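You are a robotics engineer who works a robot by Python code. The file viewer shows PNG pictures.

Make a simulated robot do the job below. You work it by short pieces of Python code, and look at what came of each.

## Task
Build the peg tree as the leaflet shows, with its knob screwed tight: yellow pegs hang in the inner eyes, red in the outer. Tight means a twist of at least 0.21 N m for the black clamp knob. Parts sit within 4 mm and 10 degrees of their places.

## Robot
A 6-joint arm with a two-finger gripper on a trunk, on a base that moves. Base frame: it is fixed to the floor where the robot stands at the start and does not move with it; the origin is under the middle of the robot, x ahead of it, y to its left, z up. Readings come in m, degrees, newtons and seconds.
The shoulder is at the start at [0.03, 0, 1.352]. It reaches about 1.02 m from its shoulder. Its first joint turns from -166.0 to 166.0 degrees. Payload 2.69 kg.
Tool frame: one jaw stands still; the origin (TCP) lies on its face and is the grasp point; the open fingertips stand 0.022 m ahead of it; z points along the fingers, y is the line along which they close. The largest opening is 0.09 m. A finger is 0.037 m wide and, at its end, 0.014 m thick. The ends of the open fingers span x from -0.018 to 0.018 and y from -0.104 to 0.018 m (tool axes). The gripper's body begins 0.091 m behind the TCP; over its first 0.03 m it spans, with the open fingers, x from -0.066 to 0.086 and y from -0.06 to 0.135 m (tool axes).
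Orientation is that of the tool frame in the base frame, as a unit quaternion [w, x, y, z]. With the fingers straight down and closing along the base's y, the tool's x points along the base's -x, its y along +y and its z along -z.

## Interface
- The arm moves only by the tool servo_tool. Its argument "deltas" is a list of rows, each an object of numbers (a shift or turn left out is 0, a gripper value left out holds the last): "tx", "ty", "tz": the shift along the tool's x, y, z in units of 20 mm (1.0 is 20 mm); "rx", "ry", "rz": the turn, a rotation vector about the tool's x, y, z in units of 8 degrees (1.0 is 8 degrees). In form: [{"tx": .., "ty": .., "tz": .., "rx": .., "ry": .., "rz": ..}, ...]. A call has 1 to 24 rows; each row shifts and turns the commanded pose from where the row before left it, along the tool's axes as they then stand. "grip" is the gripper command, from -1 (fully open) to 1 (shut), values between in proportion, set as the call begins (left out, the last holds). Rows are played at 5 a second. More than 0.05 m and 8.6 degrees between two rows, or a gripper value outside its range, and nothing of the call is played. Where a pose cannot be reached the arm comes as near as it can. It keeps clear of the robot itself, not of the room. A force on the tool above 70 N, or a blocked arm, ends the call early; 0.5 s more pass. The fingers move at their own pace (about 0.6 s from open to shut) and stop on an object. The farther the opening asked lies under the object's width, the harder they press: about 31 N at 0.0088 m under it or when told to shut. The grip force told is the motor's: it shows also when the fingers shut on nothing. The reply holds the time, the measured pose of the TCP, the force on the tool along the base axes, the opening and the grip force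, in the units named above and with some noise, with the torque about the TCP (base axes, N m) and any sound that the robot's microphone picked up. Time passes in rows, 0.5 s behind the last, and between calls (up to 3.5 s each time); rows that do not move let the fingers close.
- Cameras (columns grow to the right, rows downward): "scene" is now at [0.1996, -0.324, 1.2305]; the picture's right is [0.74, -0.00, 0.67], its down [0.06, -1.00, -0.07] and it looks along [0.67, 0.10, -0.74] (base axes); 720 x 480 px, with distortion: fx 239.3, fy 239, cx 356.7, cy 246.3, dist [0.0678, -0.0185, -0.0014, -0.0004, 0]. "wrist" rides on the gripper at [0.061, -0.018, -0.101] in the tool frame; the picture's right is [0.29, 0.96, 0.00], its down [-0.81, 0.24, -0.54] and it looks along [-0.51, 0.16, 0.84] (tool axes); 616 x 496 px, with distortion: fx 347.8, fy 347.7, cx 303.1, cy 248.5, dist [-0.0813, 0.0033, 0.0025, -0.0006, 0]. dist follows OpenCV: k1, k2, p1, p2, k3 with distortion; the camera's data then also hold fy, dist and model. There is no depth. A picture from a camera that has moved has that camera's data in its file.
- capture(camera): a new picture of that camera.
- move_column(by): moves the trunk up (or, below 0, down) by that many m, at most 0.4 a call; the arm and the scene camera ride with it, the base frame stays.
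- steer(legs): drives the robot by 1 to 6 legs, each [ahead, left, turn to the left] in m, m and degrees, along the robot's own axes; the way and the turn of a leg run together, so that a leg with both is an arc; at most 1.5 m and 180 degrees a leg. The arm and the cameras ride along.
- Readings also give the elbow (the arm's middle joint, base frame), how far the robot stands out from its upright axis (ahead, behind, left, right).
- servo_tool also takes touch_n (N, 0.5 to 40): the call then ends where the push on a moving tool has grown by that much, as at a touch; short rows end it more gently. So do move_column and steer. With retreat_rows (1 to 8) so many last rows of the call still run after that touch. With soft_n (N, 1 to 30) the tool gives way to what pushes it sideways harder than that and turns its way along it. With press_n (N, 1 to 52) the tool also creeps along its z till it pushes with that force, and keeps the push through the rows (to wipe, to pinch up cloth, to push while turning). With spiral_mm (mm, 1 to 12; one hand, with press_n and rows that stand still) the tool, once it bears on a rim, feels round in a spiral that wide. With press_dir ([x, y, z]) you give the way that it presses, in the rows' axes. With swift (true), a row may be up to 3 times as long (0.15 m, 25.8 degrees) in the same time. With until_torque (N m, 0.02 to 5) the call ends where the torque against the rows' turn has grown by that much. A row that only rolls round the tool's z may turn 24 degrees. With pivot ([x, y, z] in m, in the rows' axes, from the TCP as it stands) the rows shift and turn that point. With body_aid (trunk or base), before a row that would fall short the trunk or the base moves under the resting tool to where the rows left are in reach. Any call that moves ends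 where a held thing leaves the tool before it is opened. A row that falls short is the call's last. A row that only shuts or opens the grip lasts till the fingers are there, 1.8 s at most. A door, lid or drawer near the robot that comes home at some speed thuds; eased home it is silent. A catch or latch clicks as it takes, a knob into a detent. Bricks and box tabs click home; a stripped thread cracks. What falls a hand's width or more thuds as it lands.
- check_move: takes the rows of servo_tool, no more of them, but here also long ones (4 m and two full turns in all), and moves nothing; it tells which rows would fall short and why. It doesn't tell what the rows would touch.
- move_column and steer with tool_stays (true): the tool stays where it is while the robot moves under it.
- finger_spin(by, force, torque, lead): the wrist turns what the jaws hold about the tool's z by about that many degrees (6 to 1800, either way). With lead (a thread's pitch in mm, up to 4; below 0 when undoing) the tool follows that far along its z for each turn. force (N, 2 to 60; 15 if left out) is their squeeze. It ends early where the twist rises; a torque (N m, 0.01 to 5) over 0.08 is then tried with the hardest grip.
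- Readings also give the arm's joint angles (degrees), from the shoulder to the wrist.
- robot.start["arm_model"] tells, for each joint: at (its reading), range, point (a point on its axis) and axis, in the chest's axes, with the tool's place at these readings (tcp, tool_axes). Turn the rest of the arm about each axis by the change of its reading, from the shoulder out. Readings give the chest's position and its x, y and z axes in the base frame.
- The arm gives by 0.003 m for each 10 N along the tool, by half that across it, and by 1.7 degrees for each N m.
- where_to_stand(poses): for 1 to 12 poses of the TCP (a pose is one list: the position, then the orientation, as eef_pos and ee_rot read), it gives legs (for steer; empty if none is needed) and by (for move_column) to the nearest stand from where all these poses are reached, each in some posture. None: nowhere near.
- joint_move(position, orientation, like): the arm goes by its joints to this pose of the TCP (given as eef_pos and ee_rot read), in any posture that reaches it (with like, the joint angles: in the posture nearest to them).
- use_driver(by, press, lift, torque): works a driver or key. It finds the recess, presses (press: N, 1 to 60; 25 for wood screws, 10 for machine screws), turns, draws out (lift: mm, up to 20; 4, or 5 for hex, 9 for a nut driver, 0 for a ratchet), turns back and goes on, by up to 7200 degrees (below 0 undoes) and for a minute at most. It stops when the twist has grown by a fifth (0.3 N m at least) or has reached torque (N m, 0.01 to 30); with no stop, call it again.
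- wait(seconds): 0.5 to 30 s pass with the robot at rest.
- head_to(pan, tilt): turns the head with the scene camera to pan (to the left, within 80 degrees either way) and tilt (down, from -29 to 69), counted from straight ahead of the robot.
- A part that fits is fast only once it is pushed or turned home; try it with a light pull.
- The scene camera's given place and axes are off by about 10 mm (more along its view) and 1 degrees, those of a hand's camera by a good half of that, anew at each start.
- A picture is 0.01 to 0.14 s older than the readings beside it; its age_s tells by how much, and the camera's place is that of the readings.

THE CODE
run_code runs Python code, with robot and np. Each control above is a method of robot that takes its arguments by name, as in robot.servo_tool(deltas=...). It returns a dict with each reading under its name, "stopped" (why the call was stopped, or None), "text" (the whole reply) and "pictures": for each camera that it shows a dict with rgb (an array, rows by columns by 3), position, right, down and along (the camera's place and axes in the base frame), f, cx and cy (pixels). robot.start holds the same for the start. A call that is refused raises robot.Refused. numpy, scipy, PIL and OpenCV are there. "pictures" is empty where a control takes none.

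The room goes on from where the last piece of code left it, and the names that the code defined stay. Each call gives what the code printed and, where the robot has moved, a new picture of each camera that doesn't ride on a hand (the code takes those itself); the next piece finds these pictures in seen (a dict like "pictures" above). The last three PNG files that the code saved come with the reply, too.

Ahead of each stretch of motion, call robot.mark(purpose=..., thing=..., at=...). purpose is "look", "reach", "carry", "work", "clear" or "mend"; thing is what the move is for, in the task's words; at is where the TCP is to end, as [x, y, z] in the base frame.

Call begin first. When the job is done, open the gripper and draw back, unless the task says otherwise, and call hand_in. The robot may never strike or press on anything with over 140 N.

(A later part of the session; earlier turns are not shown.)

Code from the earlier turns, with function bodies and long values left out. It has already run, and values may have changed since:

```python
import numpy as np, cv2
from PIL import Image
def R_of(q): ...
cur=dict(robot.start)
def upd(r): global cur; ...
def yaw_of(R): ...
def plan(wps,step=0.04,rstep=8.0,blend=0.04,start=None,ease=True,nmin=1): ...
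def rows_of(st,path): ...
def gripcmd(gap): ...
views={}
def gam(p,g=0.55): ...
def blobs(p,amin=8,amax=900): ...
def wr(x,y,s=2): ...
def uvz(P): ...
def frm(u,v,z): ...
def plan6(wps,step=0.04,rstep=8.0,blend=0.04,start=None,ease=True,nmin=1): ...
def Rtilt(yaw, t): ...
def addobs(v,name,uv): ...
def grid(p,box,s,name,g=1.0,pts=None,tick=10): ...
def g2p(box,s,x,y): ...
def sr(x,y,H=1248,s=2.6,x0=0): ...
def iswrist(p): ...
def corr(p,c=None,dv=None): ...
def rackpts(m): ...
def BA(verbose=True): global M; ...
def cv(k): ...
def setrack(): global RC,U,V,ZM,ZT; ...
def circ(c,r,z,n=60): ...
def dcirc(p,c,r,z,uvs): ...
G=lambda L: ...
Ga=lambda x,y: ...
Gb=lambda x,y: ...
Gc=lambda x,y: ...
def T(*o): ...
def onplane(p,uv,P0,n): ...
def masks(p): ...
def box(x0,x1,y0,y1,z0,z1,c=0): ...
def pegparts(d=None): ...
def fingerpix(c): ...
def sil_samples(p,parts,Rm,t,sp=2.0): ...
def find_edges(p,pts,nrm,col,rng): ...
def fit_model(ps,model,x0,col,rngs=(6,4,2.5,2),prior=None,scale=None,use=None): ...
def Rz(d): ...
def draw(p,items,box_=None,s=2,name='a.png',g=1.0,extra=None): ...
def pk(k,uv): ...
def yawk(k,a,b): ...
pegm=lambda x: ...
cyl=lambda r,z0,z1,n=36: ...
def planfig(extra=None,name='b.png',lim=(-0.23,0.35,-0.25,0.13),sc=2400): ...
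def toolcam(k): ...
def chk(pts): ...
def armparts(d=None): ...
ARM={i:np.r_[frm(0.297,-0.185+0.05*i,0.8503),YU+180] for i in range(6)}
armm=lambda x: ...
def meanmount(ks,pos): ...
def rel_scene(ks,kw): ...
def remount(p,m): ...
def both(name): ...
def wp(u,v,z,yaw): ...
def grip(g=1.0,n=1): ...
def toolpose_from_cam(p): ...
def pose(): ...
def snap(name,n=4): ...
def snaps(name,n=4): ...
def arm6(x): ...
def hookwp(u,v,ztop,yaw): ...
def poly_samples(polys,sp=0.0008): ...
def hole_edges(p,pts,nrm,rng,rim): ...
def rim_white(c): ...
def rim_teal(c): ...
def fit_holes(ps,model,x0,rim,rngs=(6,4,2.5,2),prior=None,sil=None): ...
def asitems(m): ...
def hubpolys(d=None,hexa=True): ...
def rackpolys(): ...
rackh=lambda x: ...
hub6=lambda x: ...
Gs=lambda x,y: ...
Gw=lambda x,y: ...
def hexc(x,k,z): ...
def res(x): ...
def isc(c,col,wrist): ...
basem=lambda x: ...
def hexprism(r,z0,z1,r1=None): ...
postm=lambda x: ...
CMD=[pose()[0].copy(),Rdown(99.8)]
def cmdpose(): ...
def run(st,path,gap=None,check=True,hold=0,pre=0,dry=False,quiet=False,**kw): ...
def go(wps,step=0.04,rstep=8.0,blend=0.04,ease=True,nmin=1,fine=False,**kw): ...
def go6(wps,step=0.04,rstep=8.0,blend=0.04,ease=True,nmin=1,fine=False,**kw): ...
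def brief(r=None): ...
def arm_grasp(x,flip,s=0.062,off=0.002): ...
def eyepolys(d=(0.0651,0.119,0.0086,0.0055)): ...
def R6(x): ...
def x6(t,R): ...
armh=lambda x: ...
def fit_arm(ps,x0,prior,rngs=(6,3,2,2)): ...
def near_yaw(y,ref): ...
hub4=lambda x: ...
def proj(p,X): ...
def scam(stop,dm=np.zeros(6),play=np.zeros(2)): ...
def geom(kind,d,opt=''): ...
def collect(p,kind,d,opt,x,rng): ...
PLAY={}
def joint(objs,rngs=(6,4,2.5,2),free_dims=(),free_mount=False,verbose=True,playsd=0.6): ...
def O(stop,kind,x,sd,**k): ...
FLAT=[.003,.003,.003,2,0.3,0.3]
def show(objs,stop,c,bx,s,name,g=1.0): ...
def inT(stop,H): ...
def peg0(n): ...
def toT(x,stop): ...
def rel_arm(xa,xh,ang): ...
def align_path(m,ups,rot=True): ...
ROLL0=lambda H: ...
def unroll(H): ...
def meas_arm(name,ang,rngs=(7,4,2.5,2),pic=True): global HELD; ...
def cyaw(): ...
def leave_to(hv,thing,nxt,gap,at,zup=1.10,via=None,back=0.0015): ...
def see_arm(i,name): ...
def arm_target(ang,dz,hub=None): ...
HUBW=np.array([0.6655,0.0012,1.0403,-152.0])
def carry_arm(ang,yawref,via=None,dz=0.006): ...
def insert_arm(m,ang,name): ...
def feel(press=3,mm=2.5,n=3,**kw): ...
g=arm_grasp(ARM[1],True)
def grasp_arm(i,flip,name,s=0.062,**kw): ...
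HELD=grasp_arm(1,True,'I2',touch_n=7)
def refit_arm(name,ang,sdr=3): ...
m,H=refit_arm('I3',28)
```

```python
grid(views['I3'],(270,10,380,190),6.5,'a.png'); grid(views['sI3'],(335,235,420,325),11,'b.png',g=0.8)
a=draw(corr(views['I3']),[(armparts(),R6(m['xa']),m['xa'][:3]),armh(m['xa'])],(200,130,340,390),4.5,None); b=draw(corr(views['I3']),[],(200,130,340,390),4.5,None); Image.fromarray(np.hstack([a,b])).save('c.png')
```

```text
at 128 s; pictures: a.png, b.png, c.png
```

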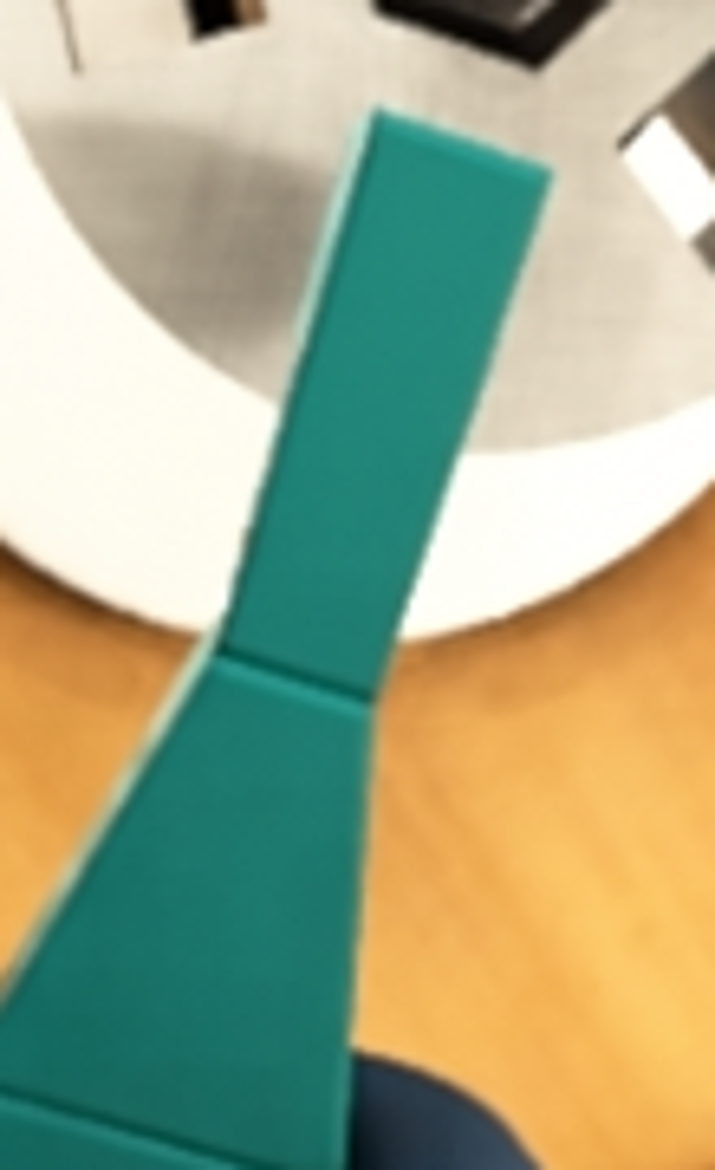

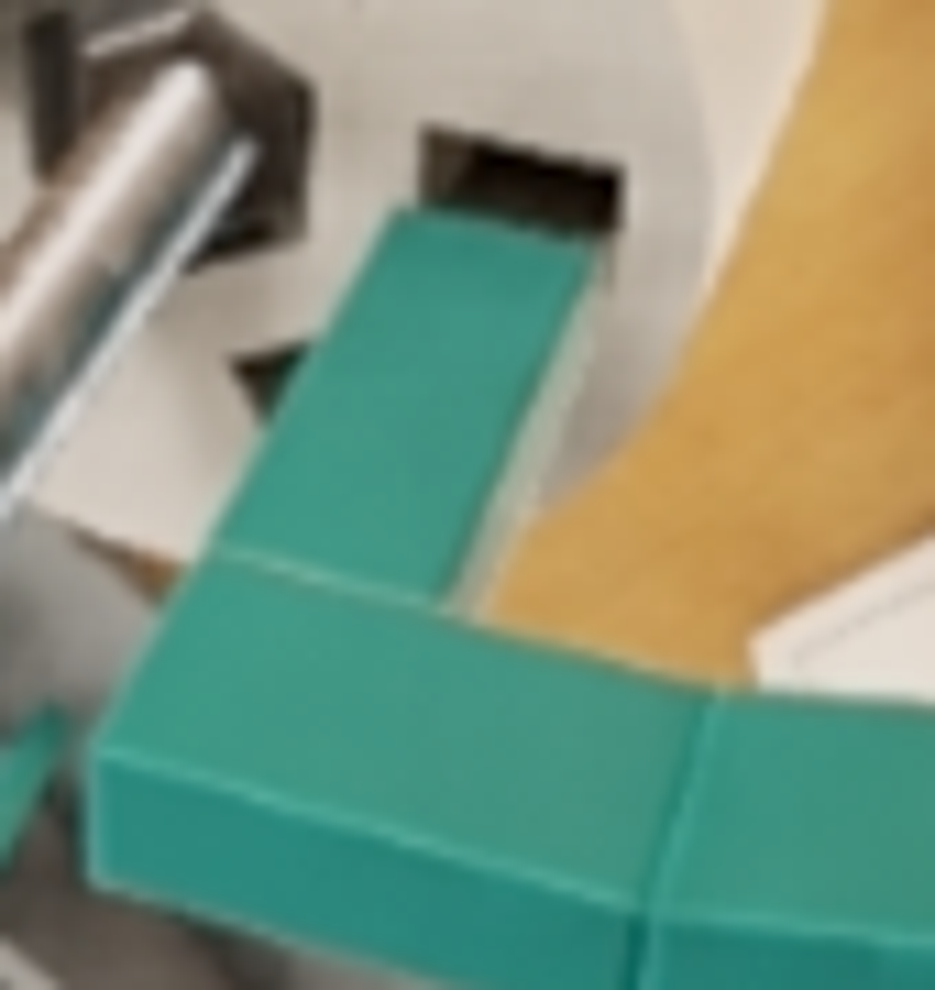

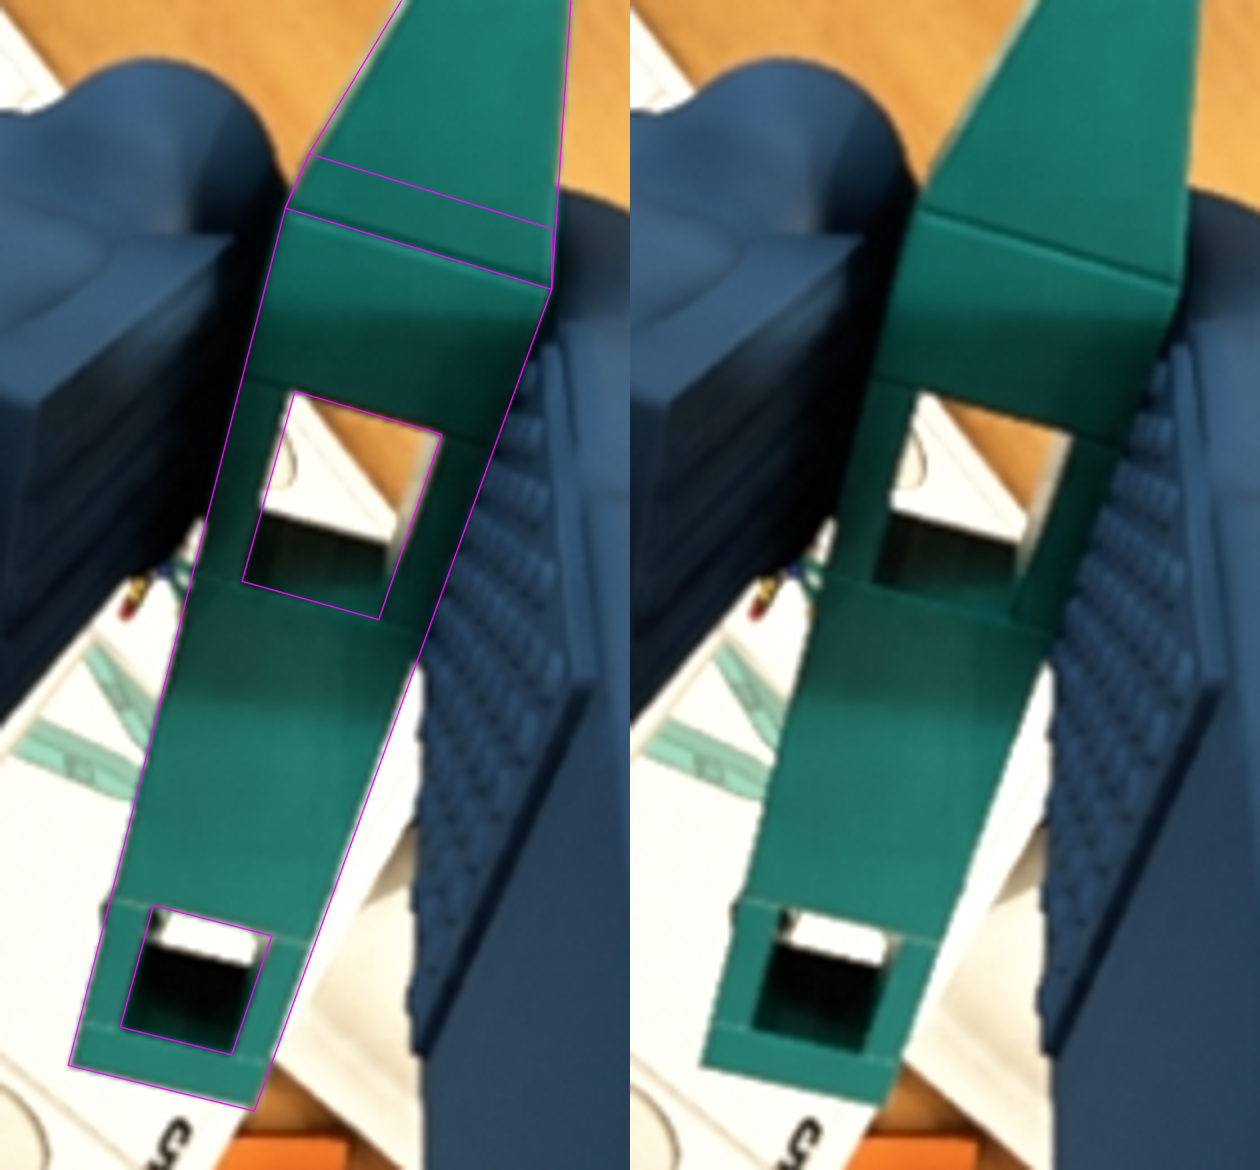

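```python
def insert_arm(m,ang,name):
    m=dict(m); m['rv']=m['rv']*[0.5,0.7,0.7]
    P=align_path(m,[0.003,0.0015,0.0,-0.0015,-0.003,-0.006,-0.010,-0.014,-0.018,-0.022,-0.0245,-0.026,-0.0275,-0.029])
    st=(pose()[0],CMD[1].copy()); z0=st[0][2]-m['d'][2]
    run(st,P,touch_n=2.5)
    depth=z0-pose()[0][2]; print('   depth mm',round(depth*1000,1))
    if depth<0.02:
        robot.mark(purpose='work',thing='teal arm (feel it into the hub slot)',at=[*pose()[0][:2],z0-0.026])
        feel(3,2.5); print('   depth mm',round((z0-pose()[0][2])*1000,1))
    return meas_arm(name,ang)
m,H=refit_arm('I3',28,0.06)
m=insert_arm(m,28,'I4')
```

```text
held [ 0.0629 -0.0088 -0.0063] [ 0.18 -0.06] [('w', 388, 0.38), ('s', 162, 0.3)] hub [   0.6662    0.0015    1.0418 -151.4882    0.2922    0.2307] [('w', 71, 0.34), ('s', 146, 0.44)]
   tip - slot (radial, side, up) mm [-0.08 -1.8   6.33] roll,pitch,yaw [ 0.06 -0.13 -0.7 ]
t131.0 [0.7298 0.046  1.0534] yaw 29.0 lean [ 0.37 -0.06] F [2.2, -0.5, -0.8] T [0.01, -0.08, 0.12] gap 0.0174 gf 30.7 J1,6,7 [-28.5, 47.2, -0.3]
    ["stopped in row 11: the force on the tool changed by as much as was asked; the commanded pose now lies on the row's line, as far along as the tool got"]
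   vs target [-0.1 -0.1  8.7] cam-cmd [ 1.  -1.1  0. ] [ 0.03 -0.39  0.32] eef-cmd [ 0.7 -1.8 -1.2] rows 14
   depth mm 20.4
   held [ 0.0629 -0.0088 -0.0062] [ 0.21 -0.02] [('w', 388, 0.37), ('s', 134, 0.22)] hub [   0.6667    0.0013    1.0411 -149.9581    0.1883    0.08  ] [('w', 77, 0.35), ('s', 159, 0.38)]
   tip - slot (radial, side, up) mm [ -0.24  -0.73 -19.7 ] roll,pitch,yaw [-0.14 -0.31 -1.24]
at 131 s; pictures: scene, a.png
```

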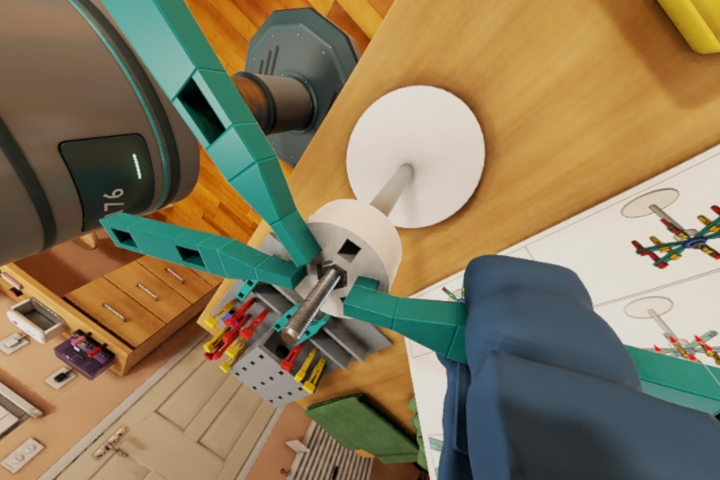

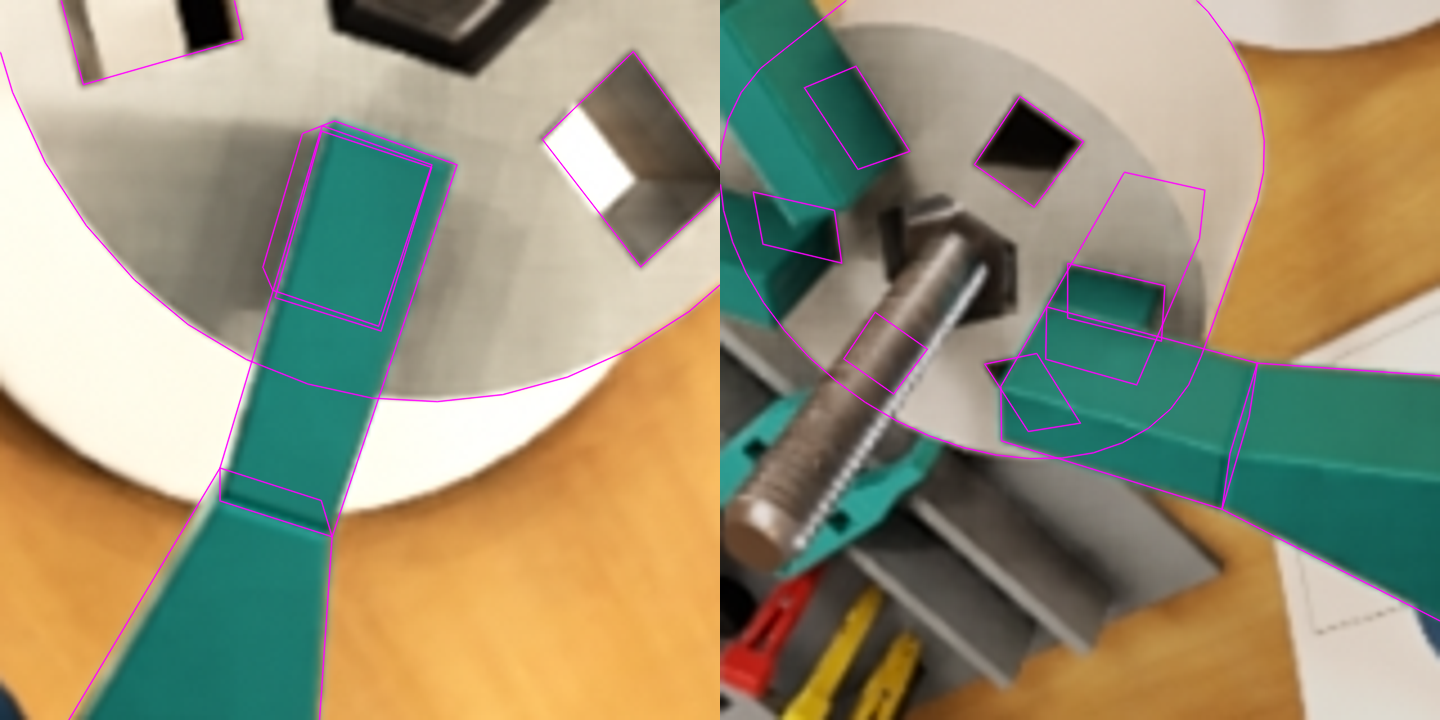

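```python
def press(n=3,rows=5,shift=None,**kw):
    rr=[dict(tx=0.0) for _ in range(rows)]
    if shift is not None:
        v=CMD[1].T@shift/0.02; rr[0]=dict(tx=float(v[0]),ty=float(v[1]))
    r=upd(robot.servo_tool(deltas=rr,press_n=n,**kw)); brief(); p,R=pose(); CMD[0]=np.r_[CMD[0][:2]+(0 if shift is None else shift[:2]),(p[2]+r['eef_pos'][2])/2]; return r
robot.mark(purpose='work',thing='teal arm (press it home)',at=list(pose()[0]-[0,0,0.006]))
press(3,6,m['Rs']@np.array([0.0002,0.0007,0]))
m=meas_arm('I5',28)
```

```text
t132.4 [0.7292 0.0458 1.0505] yaw 28.9 lean [ 0.24 -0.16] F [3.2, -0.5, 0.5] T [-0.08, 0.01, 0.11] gap 0.0174 gf 30.7 J1,6,7 [-28.5, 47.1, -0.3]
    ['mean force: [2.94, -0.01, 1.01]']
   held [ 0.0629 -0.0088 -0.0063] [ 0.18 -0.02] [('w', 388, 0.38), ('s', 132, 0.19)] hub [   0.6661    0.0011    1.0407 -150.1282    0.1112    0.1425] [('w', 80, 0.42), ('s', 168, 0.34)]
   tip - slot (radial, side, up) mm [ -0.3   -0.66 -22.04] roll,pitch,yaw [-0.1  -0.2  -1.14]
at 132 s; pictures: scene, a.png
```

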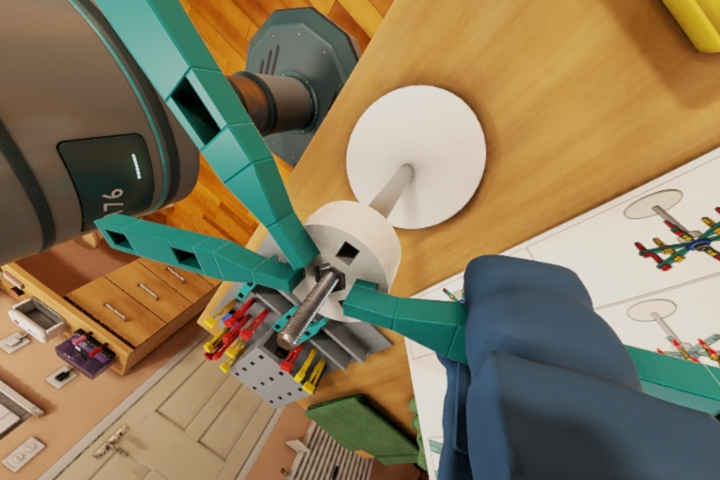

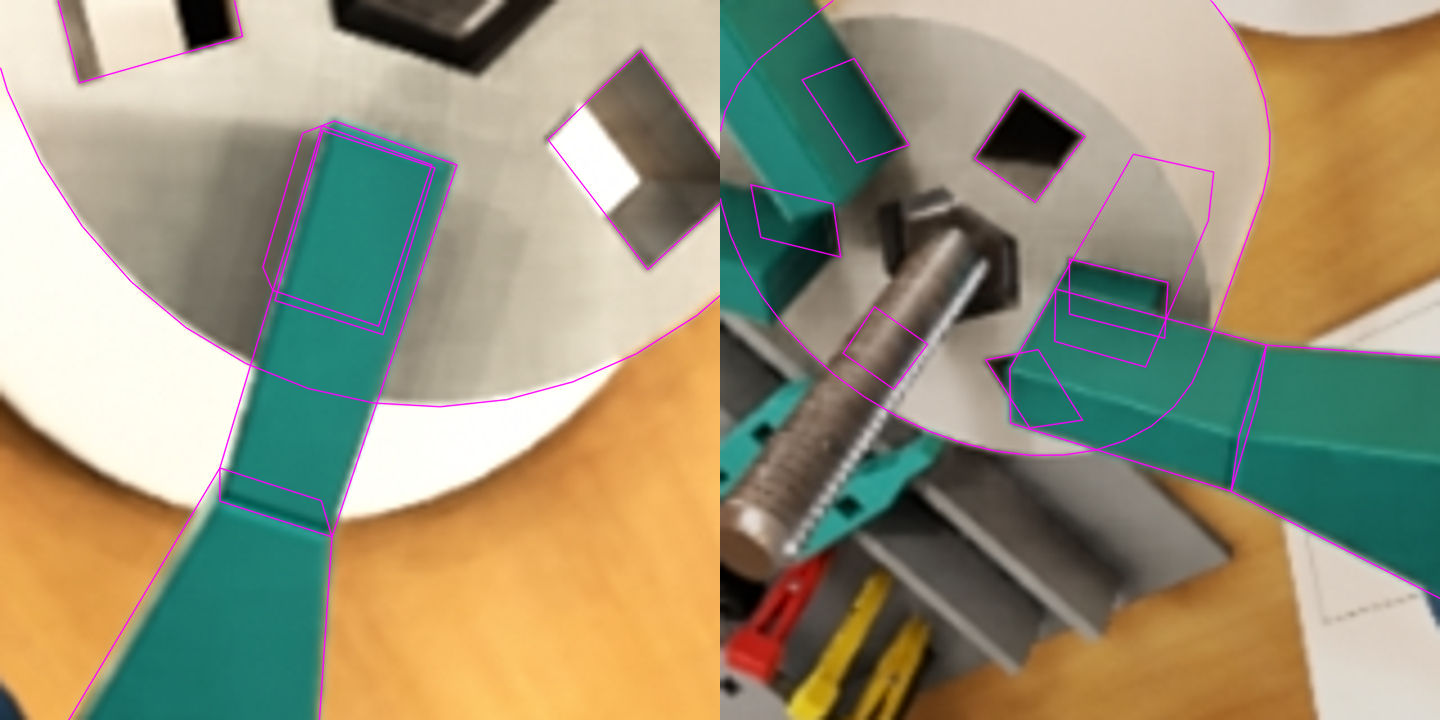

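```python
t,R=cmdpose()
go6([(t+[0.0007,0,-0.001],R),(t+[0.0007,0,-0.0055],R)],step=0.0015,blend=0.0001,ease=False,touch_n=4)
m=meas_arm('I6',28)
```

```text
t133.6 [0.7281 0.0464 1.0453] yaw 29.0 lean [ 0.17 -0.23] F [2.4, -0.7, 1.6] T [-0.13, 0.02, 0.12] gap 0.0173 gf 30.6 J1,6,7 [-28.6, 46.8, -0.1]
   vs target [-1.5 -1.2  0.2] cam-cmd [-1.5 -1.2  0.2] [-0.15 -0.13  0.23] eef-cmd [ 0.1 -1.8  0.8] rows 4
   held [ 0.0628 -0.0088 -0.0063] [ 0.18 -0.02] [('w', 387, 0.4), ('s', 130, 0.19)] hub [   0.6648    0.0017    1.0398 -150.2672    0.0081    0.2058] [('w', 79, 0.35), ('s', 187, 0.29)]
   tip - slot (radial, side, up) mm [ -0.17  -0.59 -26.13] roll,pitch,yaw [-0.06 -0.2  -0.96]
at 134 s; pictures: scene, a.png
```

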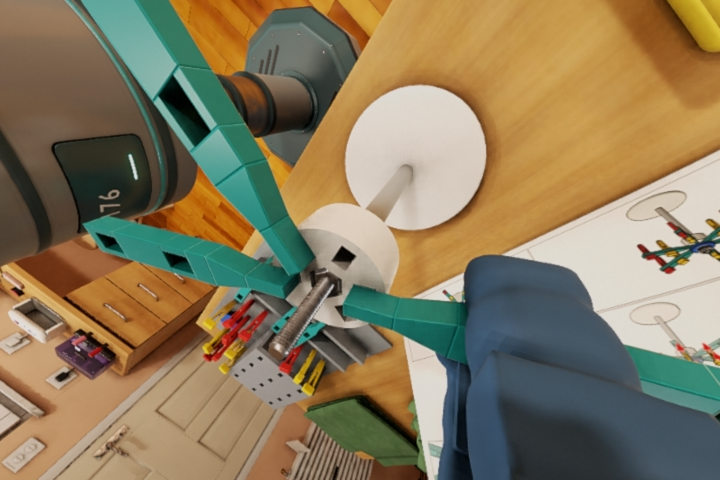

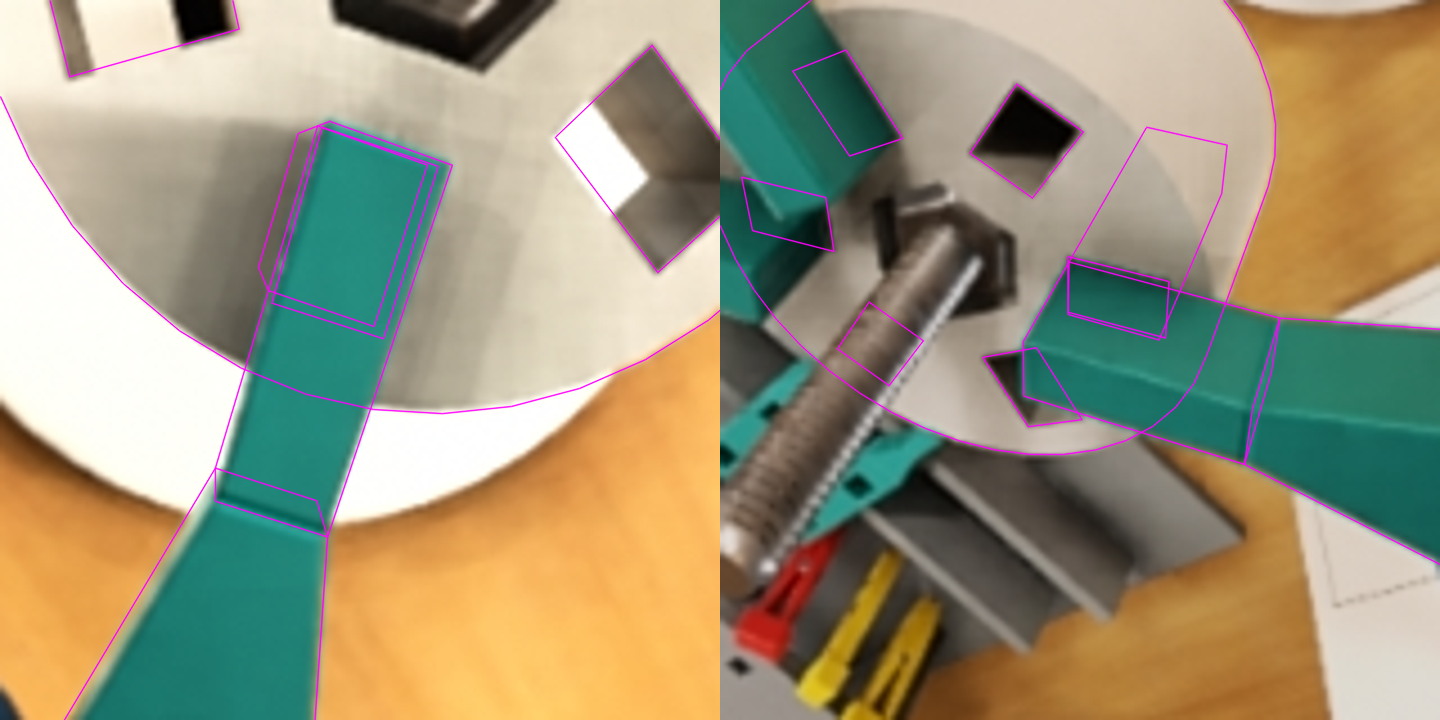

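```python
g=arm_grasp(ARM[3],False)
leave_to((g[0],g[1],0.905,g[3]),'teal arm','teal arm',0.026,g[:3],via=[(0.73,-0.15,1.10,55)],zup=1.105)
see_arm(3,'J1'); PLAY['last']=PLAY['J1']
HELD=grasp_arm(3,False,'J2')
carry_arm(328,148,via=[(0.73,-0.20,1.115,125)])
m=meas_arm('J3',328,rngs=(9,6,4,2.5,2))
```

```text
t137.9 [ 0.6835 -0.3643  0.903 ] yaw 79.9 lean [-0.07 -0.12] F [1.4, -0.6, -0.4] T [0.0, 0.06, 0.0] gap 0.0265 gf 0.0 J1,6,7 [15.5, 21.1, -95.4]
   vs target [-0.4 -0.1 -2. ] cam-cmd [-0.4 -0.1 -2. ] [-0.12  0.07 -0.03] eef-cmd [-0.6 -0.5 -2.5] rows 17
   arm 3 [ 0.2963 -0.0348  0.852 ] [259.71  -0.09  -0.05] [('w', 361, 0.2), ('s', 276, 0.18)]
t140.4 [ 0.6851 -0.3651  0.8482] yaw 79.9 lean [-0.03 -0.16] F [-0.5, -0.4, -0.3] T [-0.01, 0.03, -0.01] gap 0.0265 gf 0.1 J1,6,7 [15.5, 16.3, -95.2]
   vs target [0.6 0.2 0.2] cam-cmd [ 0.3  0.2 -1.3] [-0.16  0.03  0.14] eef-cmd [ 0.3  0.1 -2.2] rows 6
t141.2 [ 0.6852 -0.3651  0.8487] yaw 79.9 lean [-0.08 -0.13] F [-0.8, 0.4, 0.5] T [0.01, 0.0, -0.01] gap 0.018 gf 31.4 J1,6,7 [15.5, 16.5, -95.3]
    ['mean force: [0.15, -0.24, 0.12]']
   in tool [-0.0619 -0.0089 -0.0029] [-0.07 -0.04] [('w', 381, 0.23), ('s', 243, 0.24)]
t145.3 [ 0.7258 -0.0487  1.0828] yaw 147.9 lean [ 0.2  -0.07] F [0.2, -0.9, -0.9] T [0.02, 0.0, 0.03] gap 0.018 gf 30.9 J1,6,7 [-19.8, 46.7, -128.1]
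   vs target [ 0.2 -2.   1.4] cam-cmd [ 0.2 -2.   1.4] [-0.07 -0.2  -0.28] eef-cmd [ 0.6 -1.8 -0.4] rows 15
   held [-0.062  -0.0089 -0.0029] [ 0.31 -0.  ] [('w', 407, 0.32), ('s', 274, 0.48)] hub [   0.6669    0.        1.041  -150.6205   -0.1428   -0.3294] [('w', 114, 0.48), ('s', 124, 0.23)]
   tip - slot (radial, side, up) mm [-0.77 -1.47  6.59] roll,pitch,yaw [ 0.01 -0.26 -1.61]
at 145 s; pictures: scene, b.png, a.png
```

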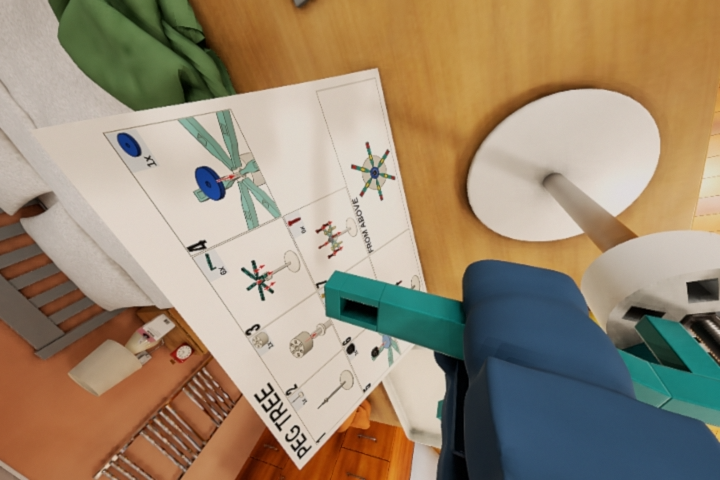

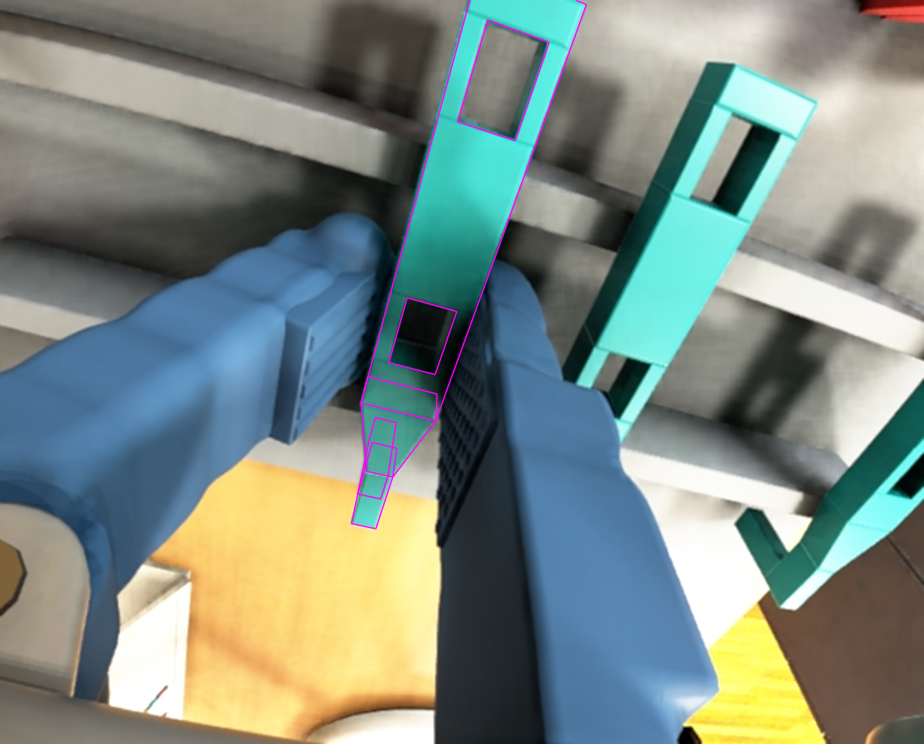

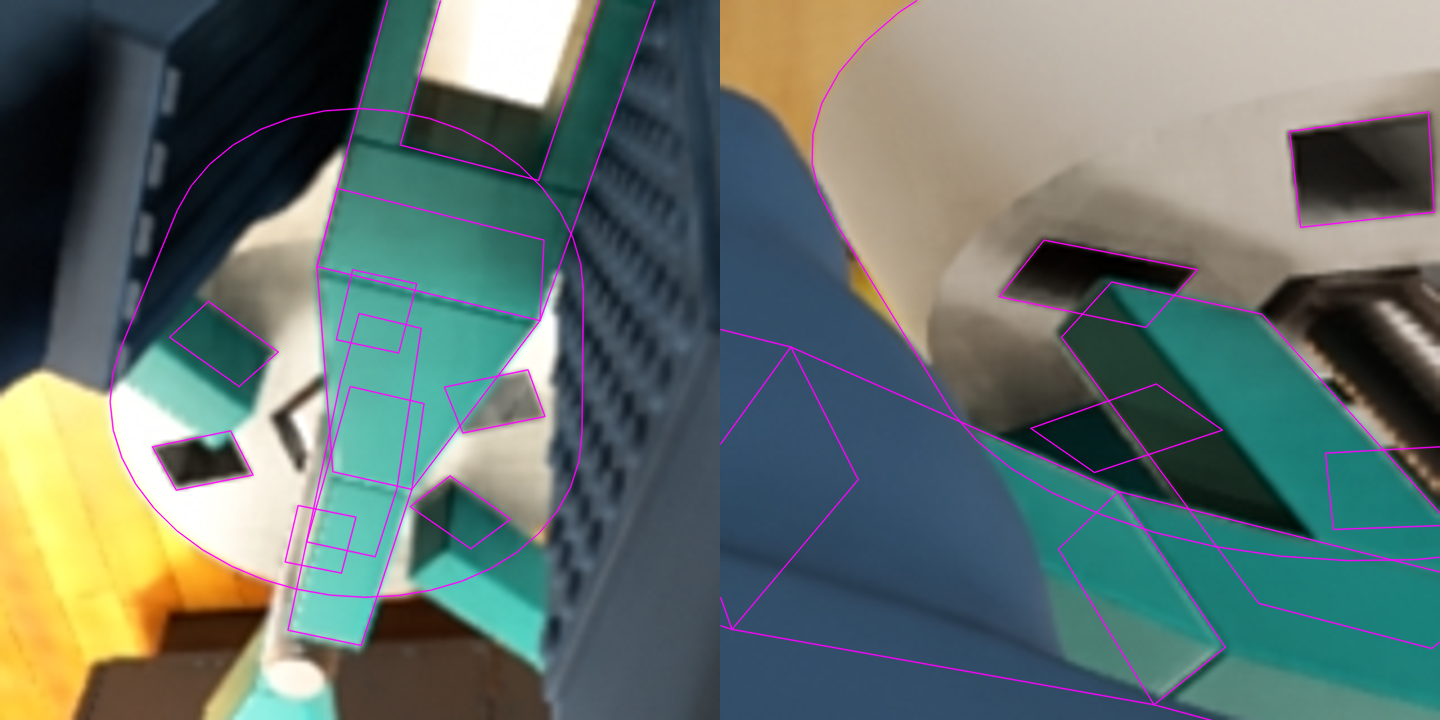

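```python
def insert_arm(m,ang,name):
    m=dict(m); m['rv']=m['rv']*[0.5,0.7,0.8]
    P=align_path(m,[0.003,0.0015,0.0003,-0.0009,-0.0022,-0.005,-0.009,-0.0135,-0.018,-0.022,-0.0245,-0.026,-0.0272])
    st=(pose()[0],CMD[1].copy()); z0=st[0][2]-m['d'][2]
    run(st,P,touch_n=3.2)
    depth=z0-pose()[0][2]; print('   depth mm',round(depth*1000,1))
    if depth<0.003:
        robot.mark(purpose='work',thing='teal arm (feel it into the hub slot)',at=[*pose()[0][:2],z0-0.026])
        feel(3,2.5); print('   depth mm',round((z0-pose()[0][2])*1000,1))
    return meas_arm(name,ang)
m=insert_arm(m,328,'J4')
```

```text
t148.2 [ 0.728  -0.0447  1.0483] yaw 149.6 lean [-0.37  0.12] F [-0.4, -0.8, 1.5] T [0.05, 0.14, 0.07] gap 0.018 gf 31.4 J1,6,7 [-19.8, 43.8, -130.1]
   vs target [ 0.   2.  -0.5] cam-cmd [0.2 0.5 0.6] [0.04 0.25 0.14] eef-cmd [ 0.9 -1.2  0.2] rows 13
   depth mm 27.8
   held [-0.062  -0.0089 -0.0034] [ 0.44 -0.01] [('w', 411, 0.29), ('s', 225, 0.44)] hub [   0.6665    0.0013    1.0401 -150.0876    0.019    -0.1003] [('w', 167, 0.48), ('s', 39, 0.35)]
   tip - slot (radial, side, up) mm [ -0.49   0.18 -25.98] roll,pitch,yaw [-0.16  0.74 -0.45]
at 148 s; pictures: scene, a.png
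```

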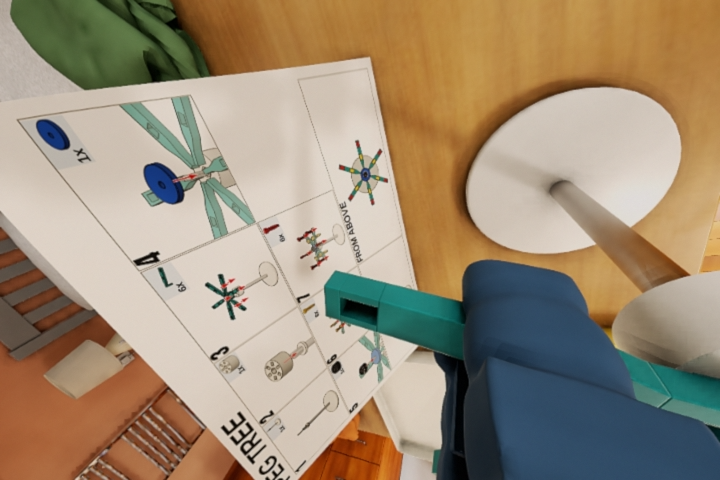

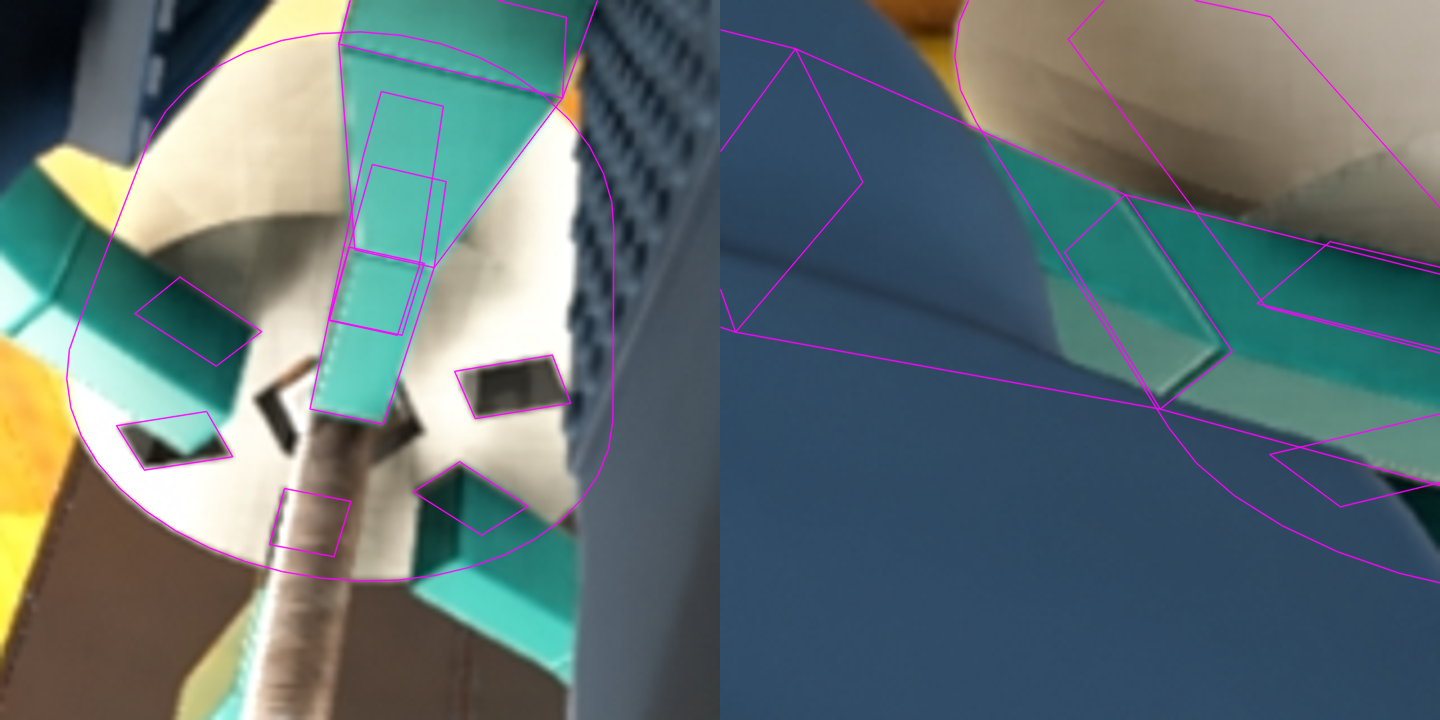

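```python
HUBW=np.array([0.6662,0.001,1.0405,-150.3])
g=arm_grasp(ARM[2],False)
leave_to((g[0],g[1],0.905,g[3]),'teal arm','teal arm',0.026,g[:3],via=[(0.70,-0.2,1.08,110)],zup=1.10)
see_arm(2,'K1'); PLAY['last']=PLAY['K1']
HELD=grasp_arm(2,False,'K2')
carry_arm(270,90,via=[(0.645,-0.21,1.11,87)])
m=meas_arm('K3',270,rngs=(9,6,4,2.5,2))
```

```text
t152.9 [ 0.6349 -0.3555  0.9051] yaw 79.9 lean [0.13 0.02] F [0.2, 0.1, 0.3] T [-0.01, -0.01, 0.03] gap 0.0261 gf 0.0 J1,6,7 [16.1, 15.0, -96.8]
   vs target [ 0.3 -0.   0.1] cam-cmd [ 0.3 -0.   0.1] [ 0.02 -0.13  0.01] eef-cmd [-0.2 -0.3 -0.2] rows 15
   arm 2 [ 0.2951 -0.0844  0.8526] [259.79  -0.13  -0.09] [('w', 356, 0.16), ('s', 275, 0.15)]
t154.4 [ 0.6365 -0.3581  0.8472] yaw 79.9 lean [0.2 0.1] F [0.2, 0.5, -0.3] T [0.01, 0.0, 0.07] gap 0.0261 gf 0.0 J1,6,7 [16.5, 9.7, -97.7]
   vs target [ 1.  -0.3 -1.4] cam-cmd [ 1.2 -0.3 -1.3] [ 0.1 -0.2  0.1] eef-cmd [ 0.4 -1.7 -1.8] rows 6
t154.9 [ 0.6367 -0.3569  0.8469] yaw 79.8 lean [0.01 0.18] F [-0.2, -0.3, -0.1] T [-0.04, 0.0, 0.01] gap 0.0179 gf 31.3 J1,6,7 [16.4, 9.9, -97.7]
    ['mean force: [0.27, -0.01, 0.34]']
   in tool [-0.0629 -0.0089 -0.0039] [-0.3  -0.03] [('w', 385, 0.23), ('s', 239, 0.25)]
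t159.0 [ 0.6575 -0.0756  1.0806] yaw 89.7 lean [ 0.03 -0.03] F [-1.0, 0.3, -0.4] T [-0.01, 0.0, -0.01] gap 0.0179 gf 30.8 J1,6,7 [-19.3, 40.9, -70.6]
   vs target [ 0.4  0.6 -0. ] cam-cmd [ 0.4  0.6 -0. ] [-0.03 -0.03 -0.2 ] eef-cmd [ 0.5 -0.2 -0.1] rows 14
   held [-0.0628 -0.0089 -0.0003] [ 0.36 -0.04] [('w', 376, 0.42), ('s', 267, 0.37)] hub [   0.6669    0.001     1.0402 -150.2532    0.1031   -0.0616] [('w', 46, 0.66), ('s', 84, 0.18)]
   tip - slot (radial, side, up) mm [-0.68 -0.05  2.55] roll,pitch,yaw [-0.06  0.22 -0.11]
at 159 s; pictures: scene, b.png, a.png
```

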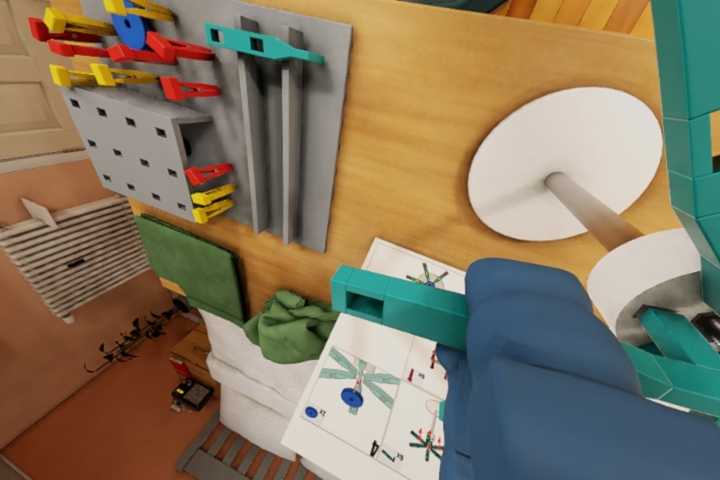

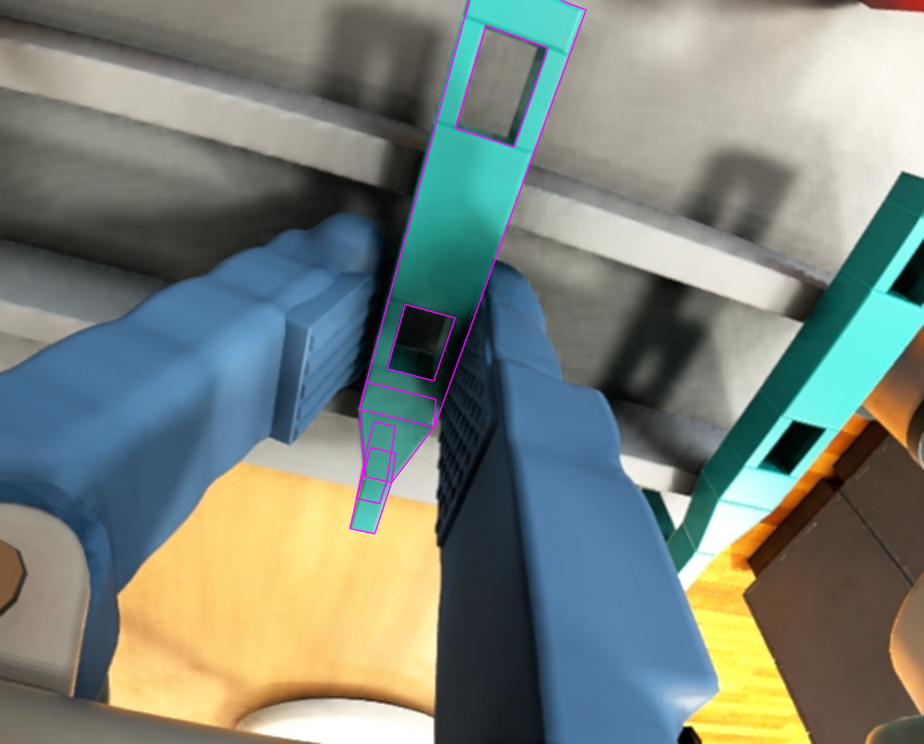

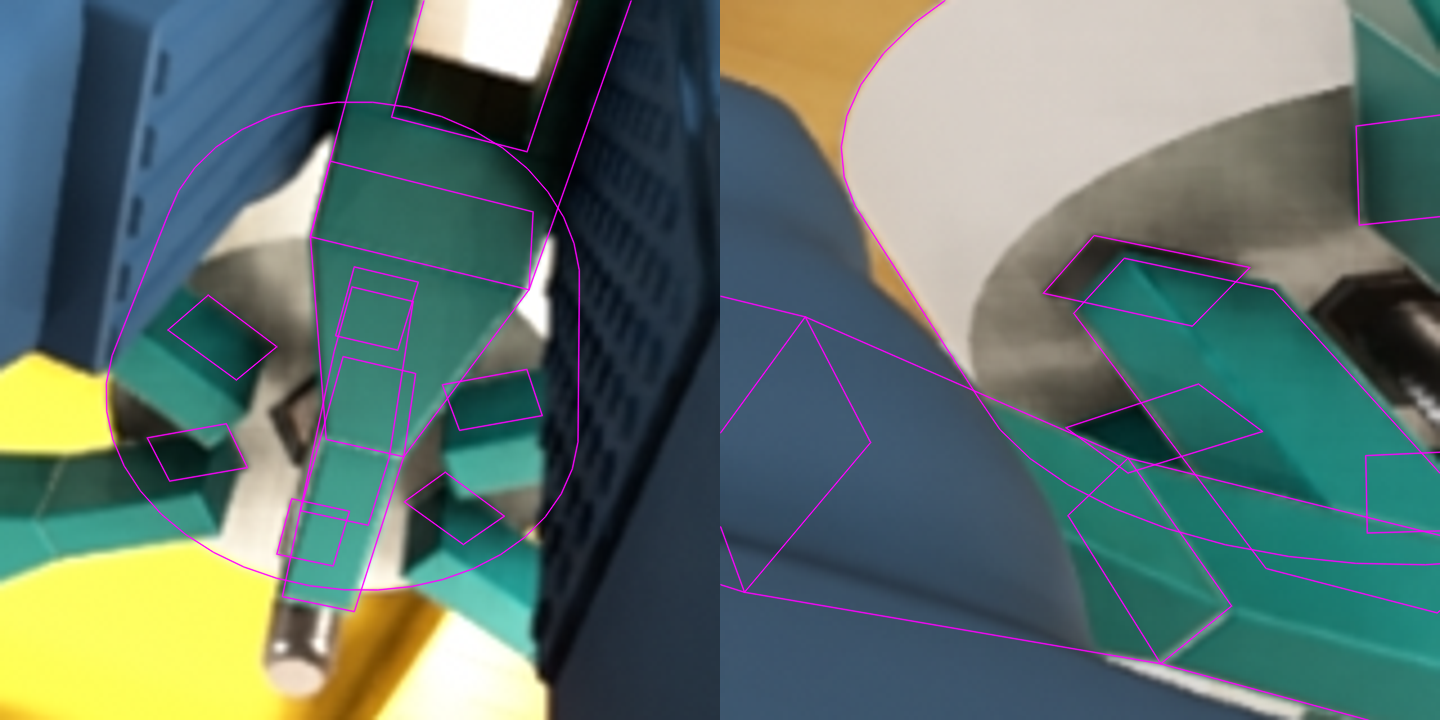

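```python
def insert_arm(m,ang,name):
    m=dict(m); m['rv']=m['rv']*[0.5,0.7,0.8]
    hs=[h for h in [0.003,0.0015,0.0003,-0.0009,-0.0022,-0.005,-0.009,-0.0135,-0.018,-0.022,-0.0245,-0.026,-0.0272] if h<m['d'][2]-0.0005]
    P=align_path(m,hs)
    st=(pose()[0],CMD[1].copy()); z0=st[0][2]-m['d'][2]
    run(st,P,touch_n=3.2)
    depth=z0-pose()[0][2]; print('   depth mm',round(depth*1000,1))
    if depth<0.003:
        robot.mark(purpose='work',thing='teal arm (feel it into the hub slot)',at=[*pose()[0][:2],z0-0.026])
        feel(3,2.5); print('   depth mm',round((z0-pose()[0][2])*1000,1))
    return meas_arm(name,ang)
m=insert_arm(m,270,'K4')
```

```text
t161.8 [ 0.6586 -0.0783  1.0515] yaw 89.7 lean [-0.04  0.06] F [0.3, 0.3, 0.9] T [0.09, -0.03, 0.03] gap 0.0179 gf 30.8 J1,6,7 [-19.2, 36.8, -70.9]
   vs target [ 0.9 -2.1  0.5] cam-cmd [ 1.3 -1.6  0.5] [ 0.22  0.08 -0.19] eef-cmd [ 1.  -1.7  1.7] rows 12
   depth mm 26.5
   held [-0.0628 -0.009  -0.0004] [ 0.63 -0.02] [('w', 381, 0.28), ('s', 233, 0.28)] hub [   0.6675   -0.0006    1.0397 -150.814     0.0858   -0.0939] [('w', 84, 0.7), ('s', 56, 0.13)]
   tip - slot (radial, side, up) mm [  0.12   0.54 -25.78] roll,pitch,yaw [-0.09  0.57  0.45]
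at 162 s; pictures: scene, a.png
```

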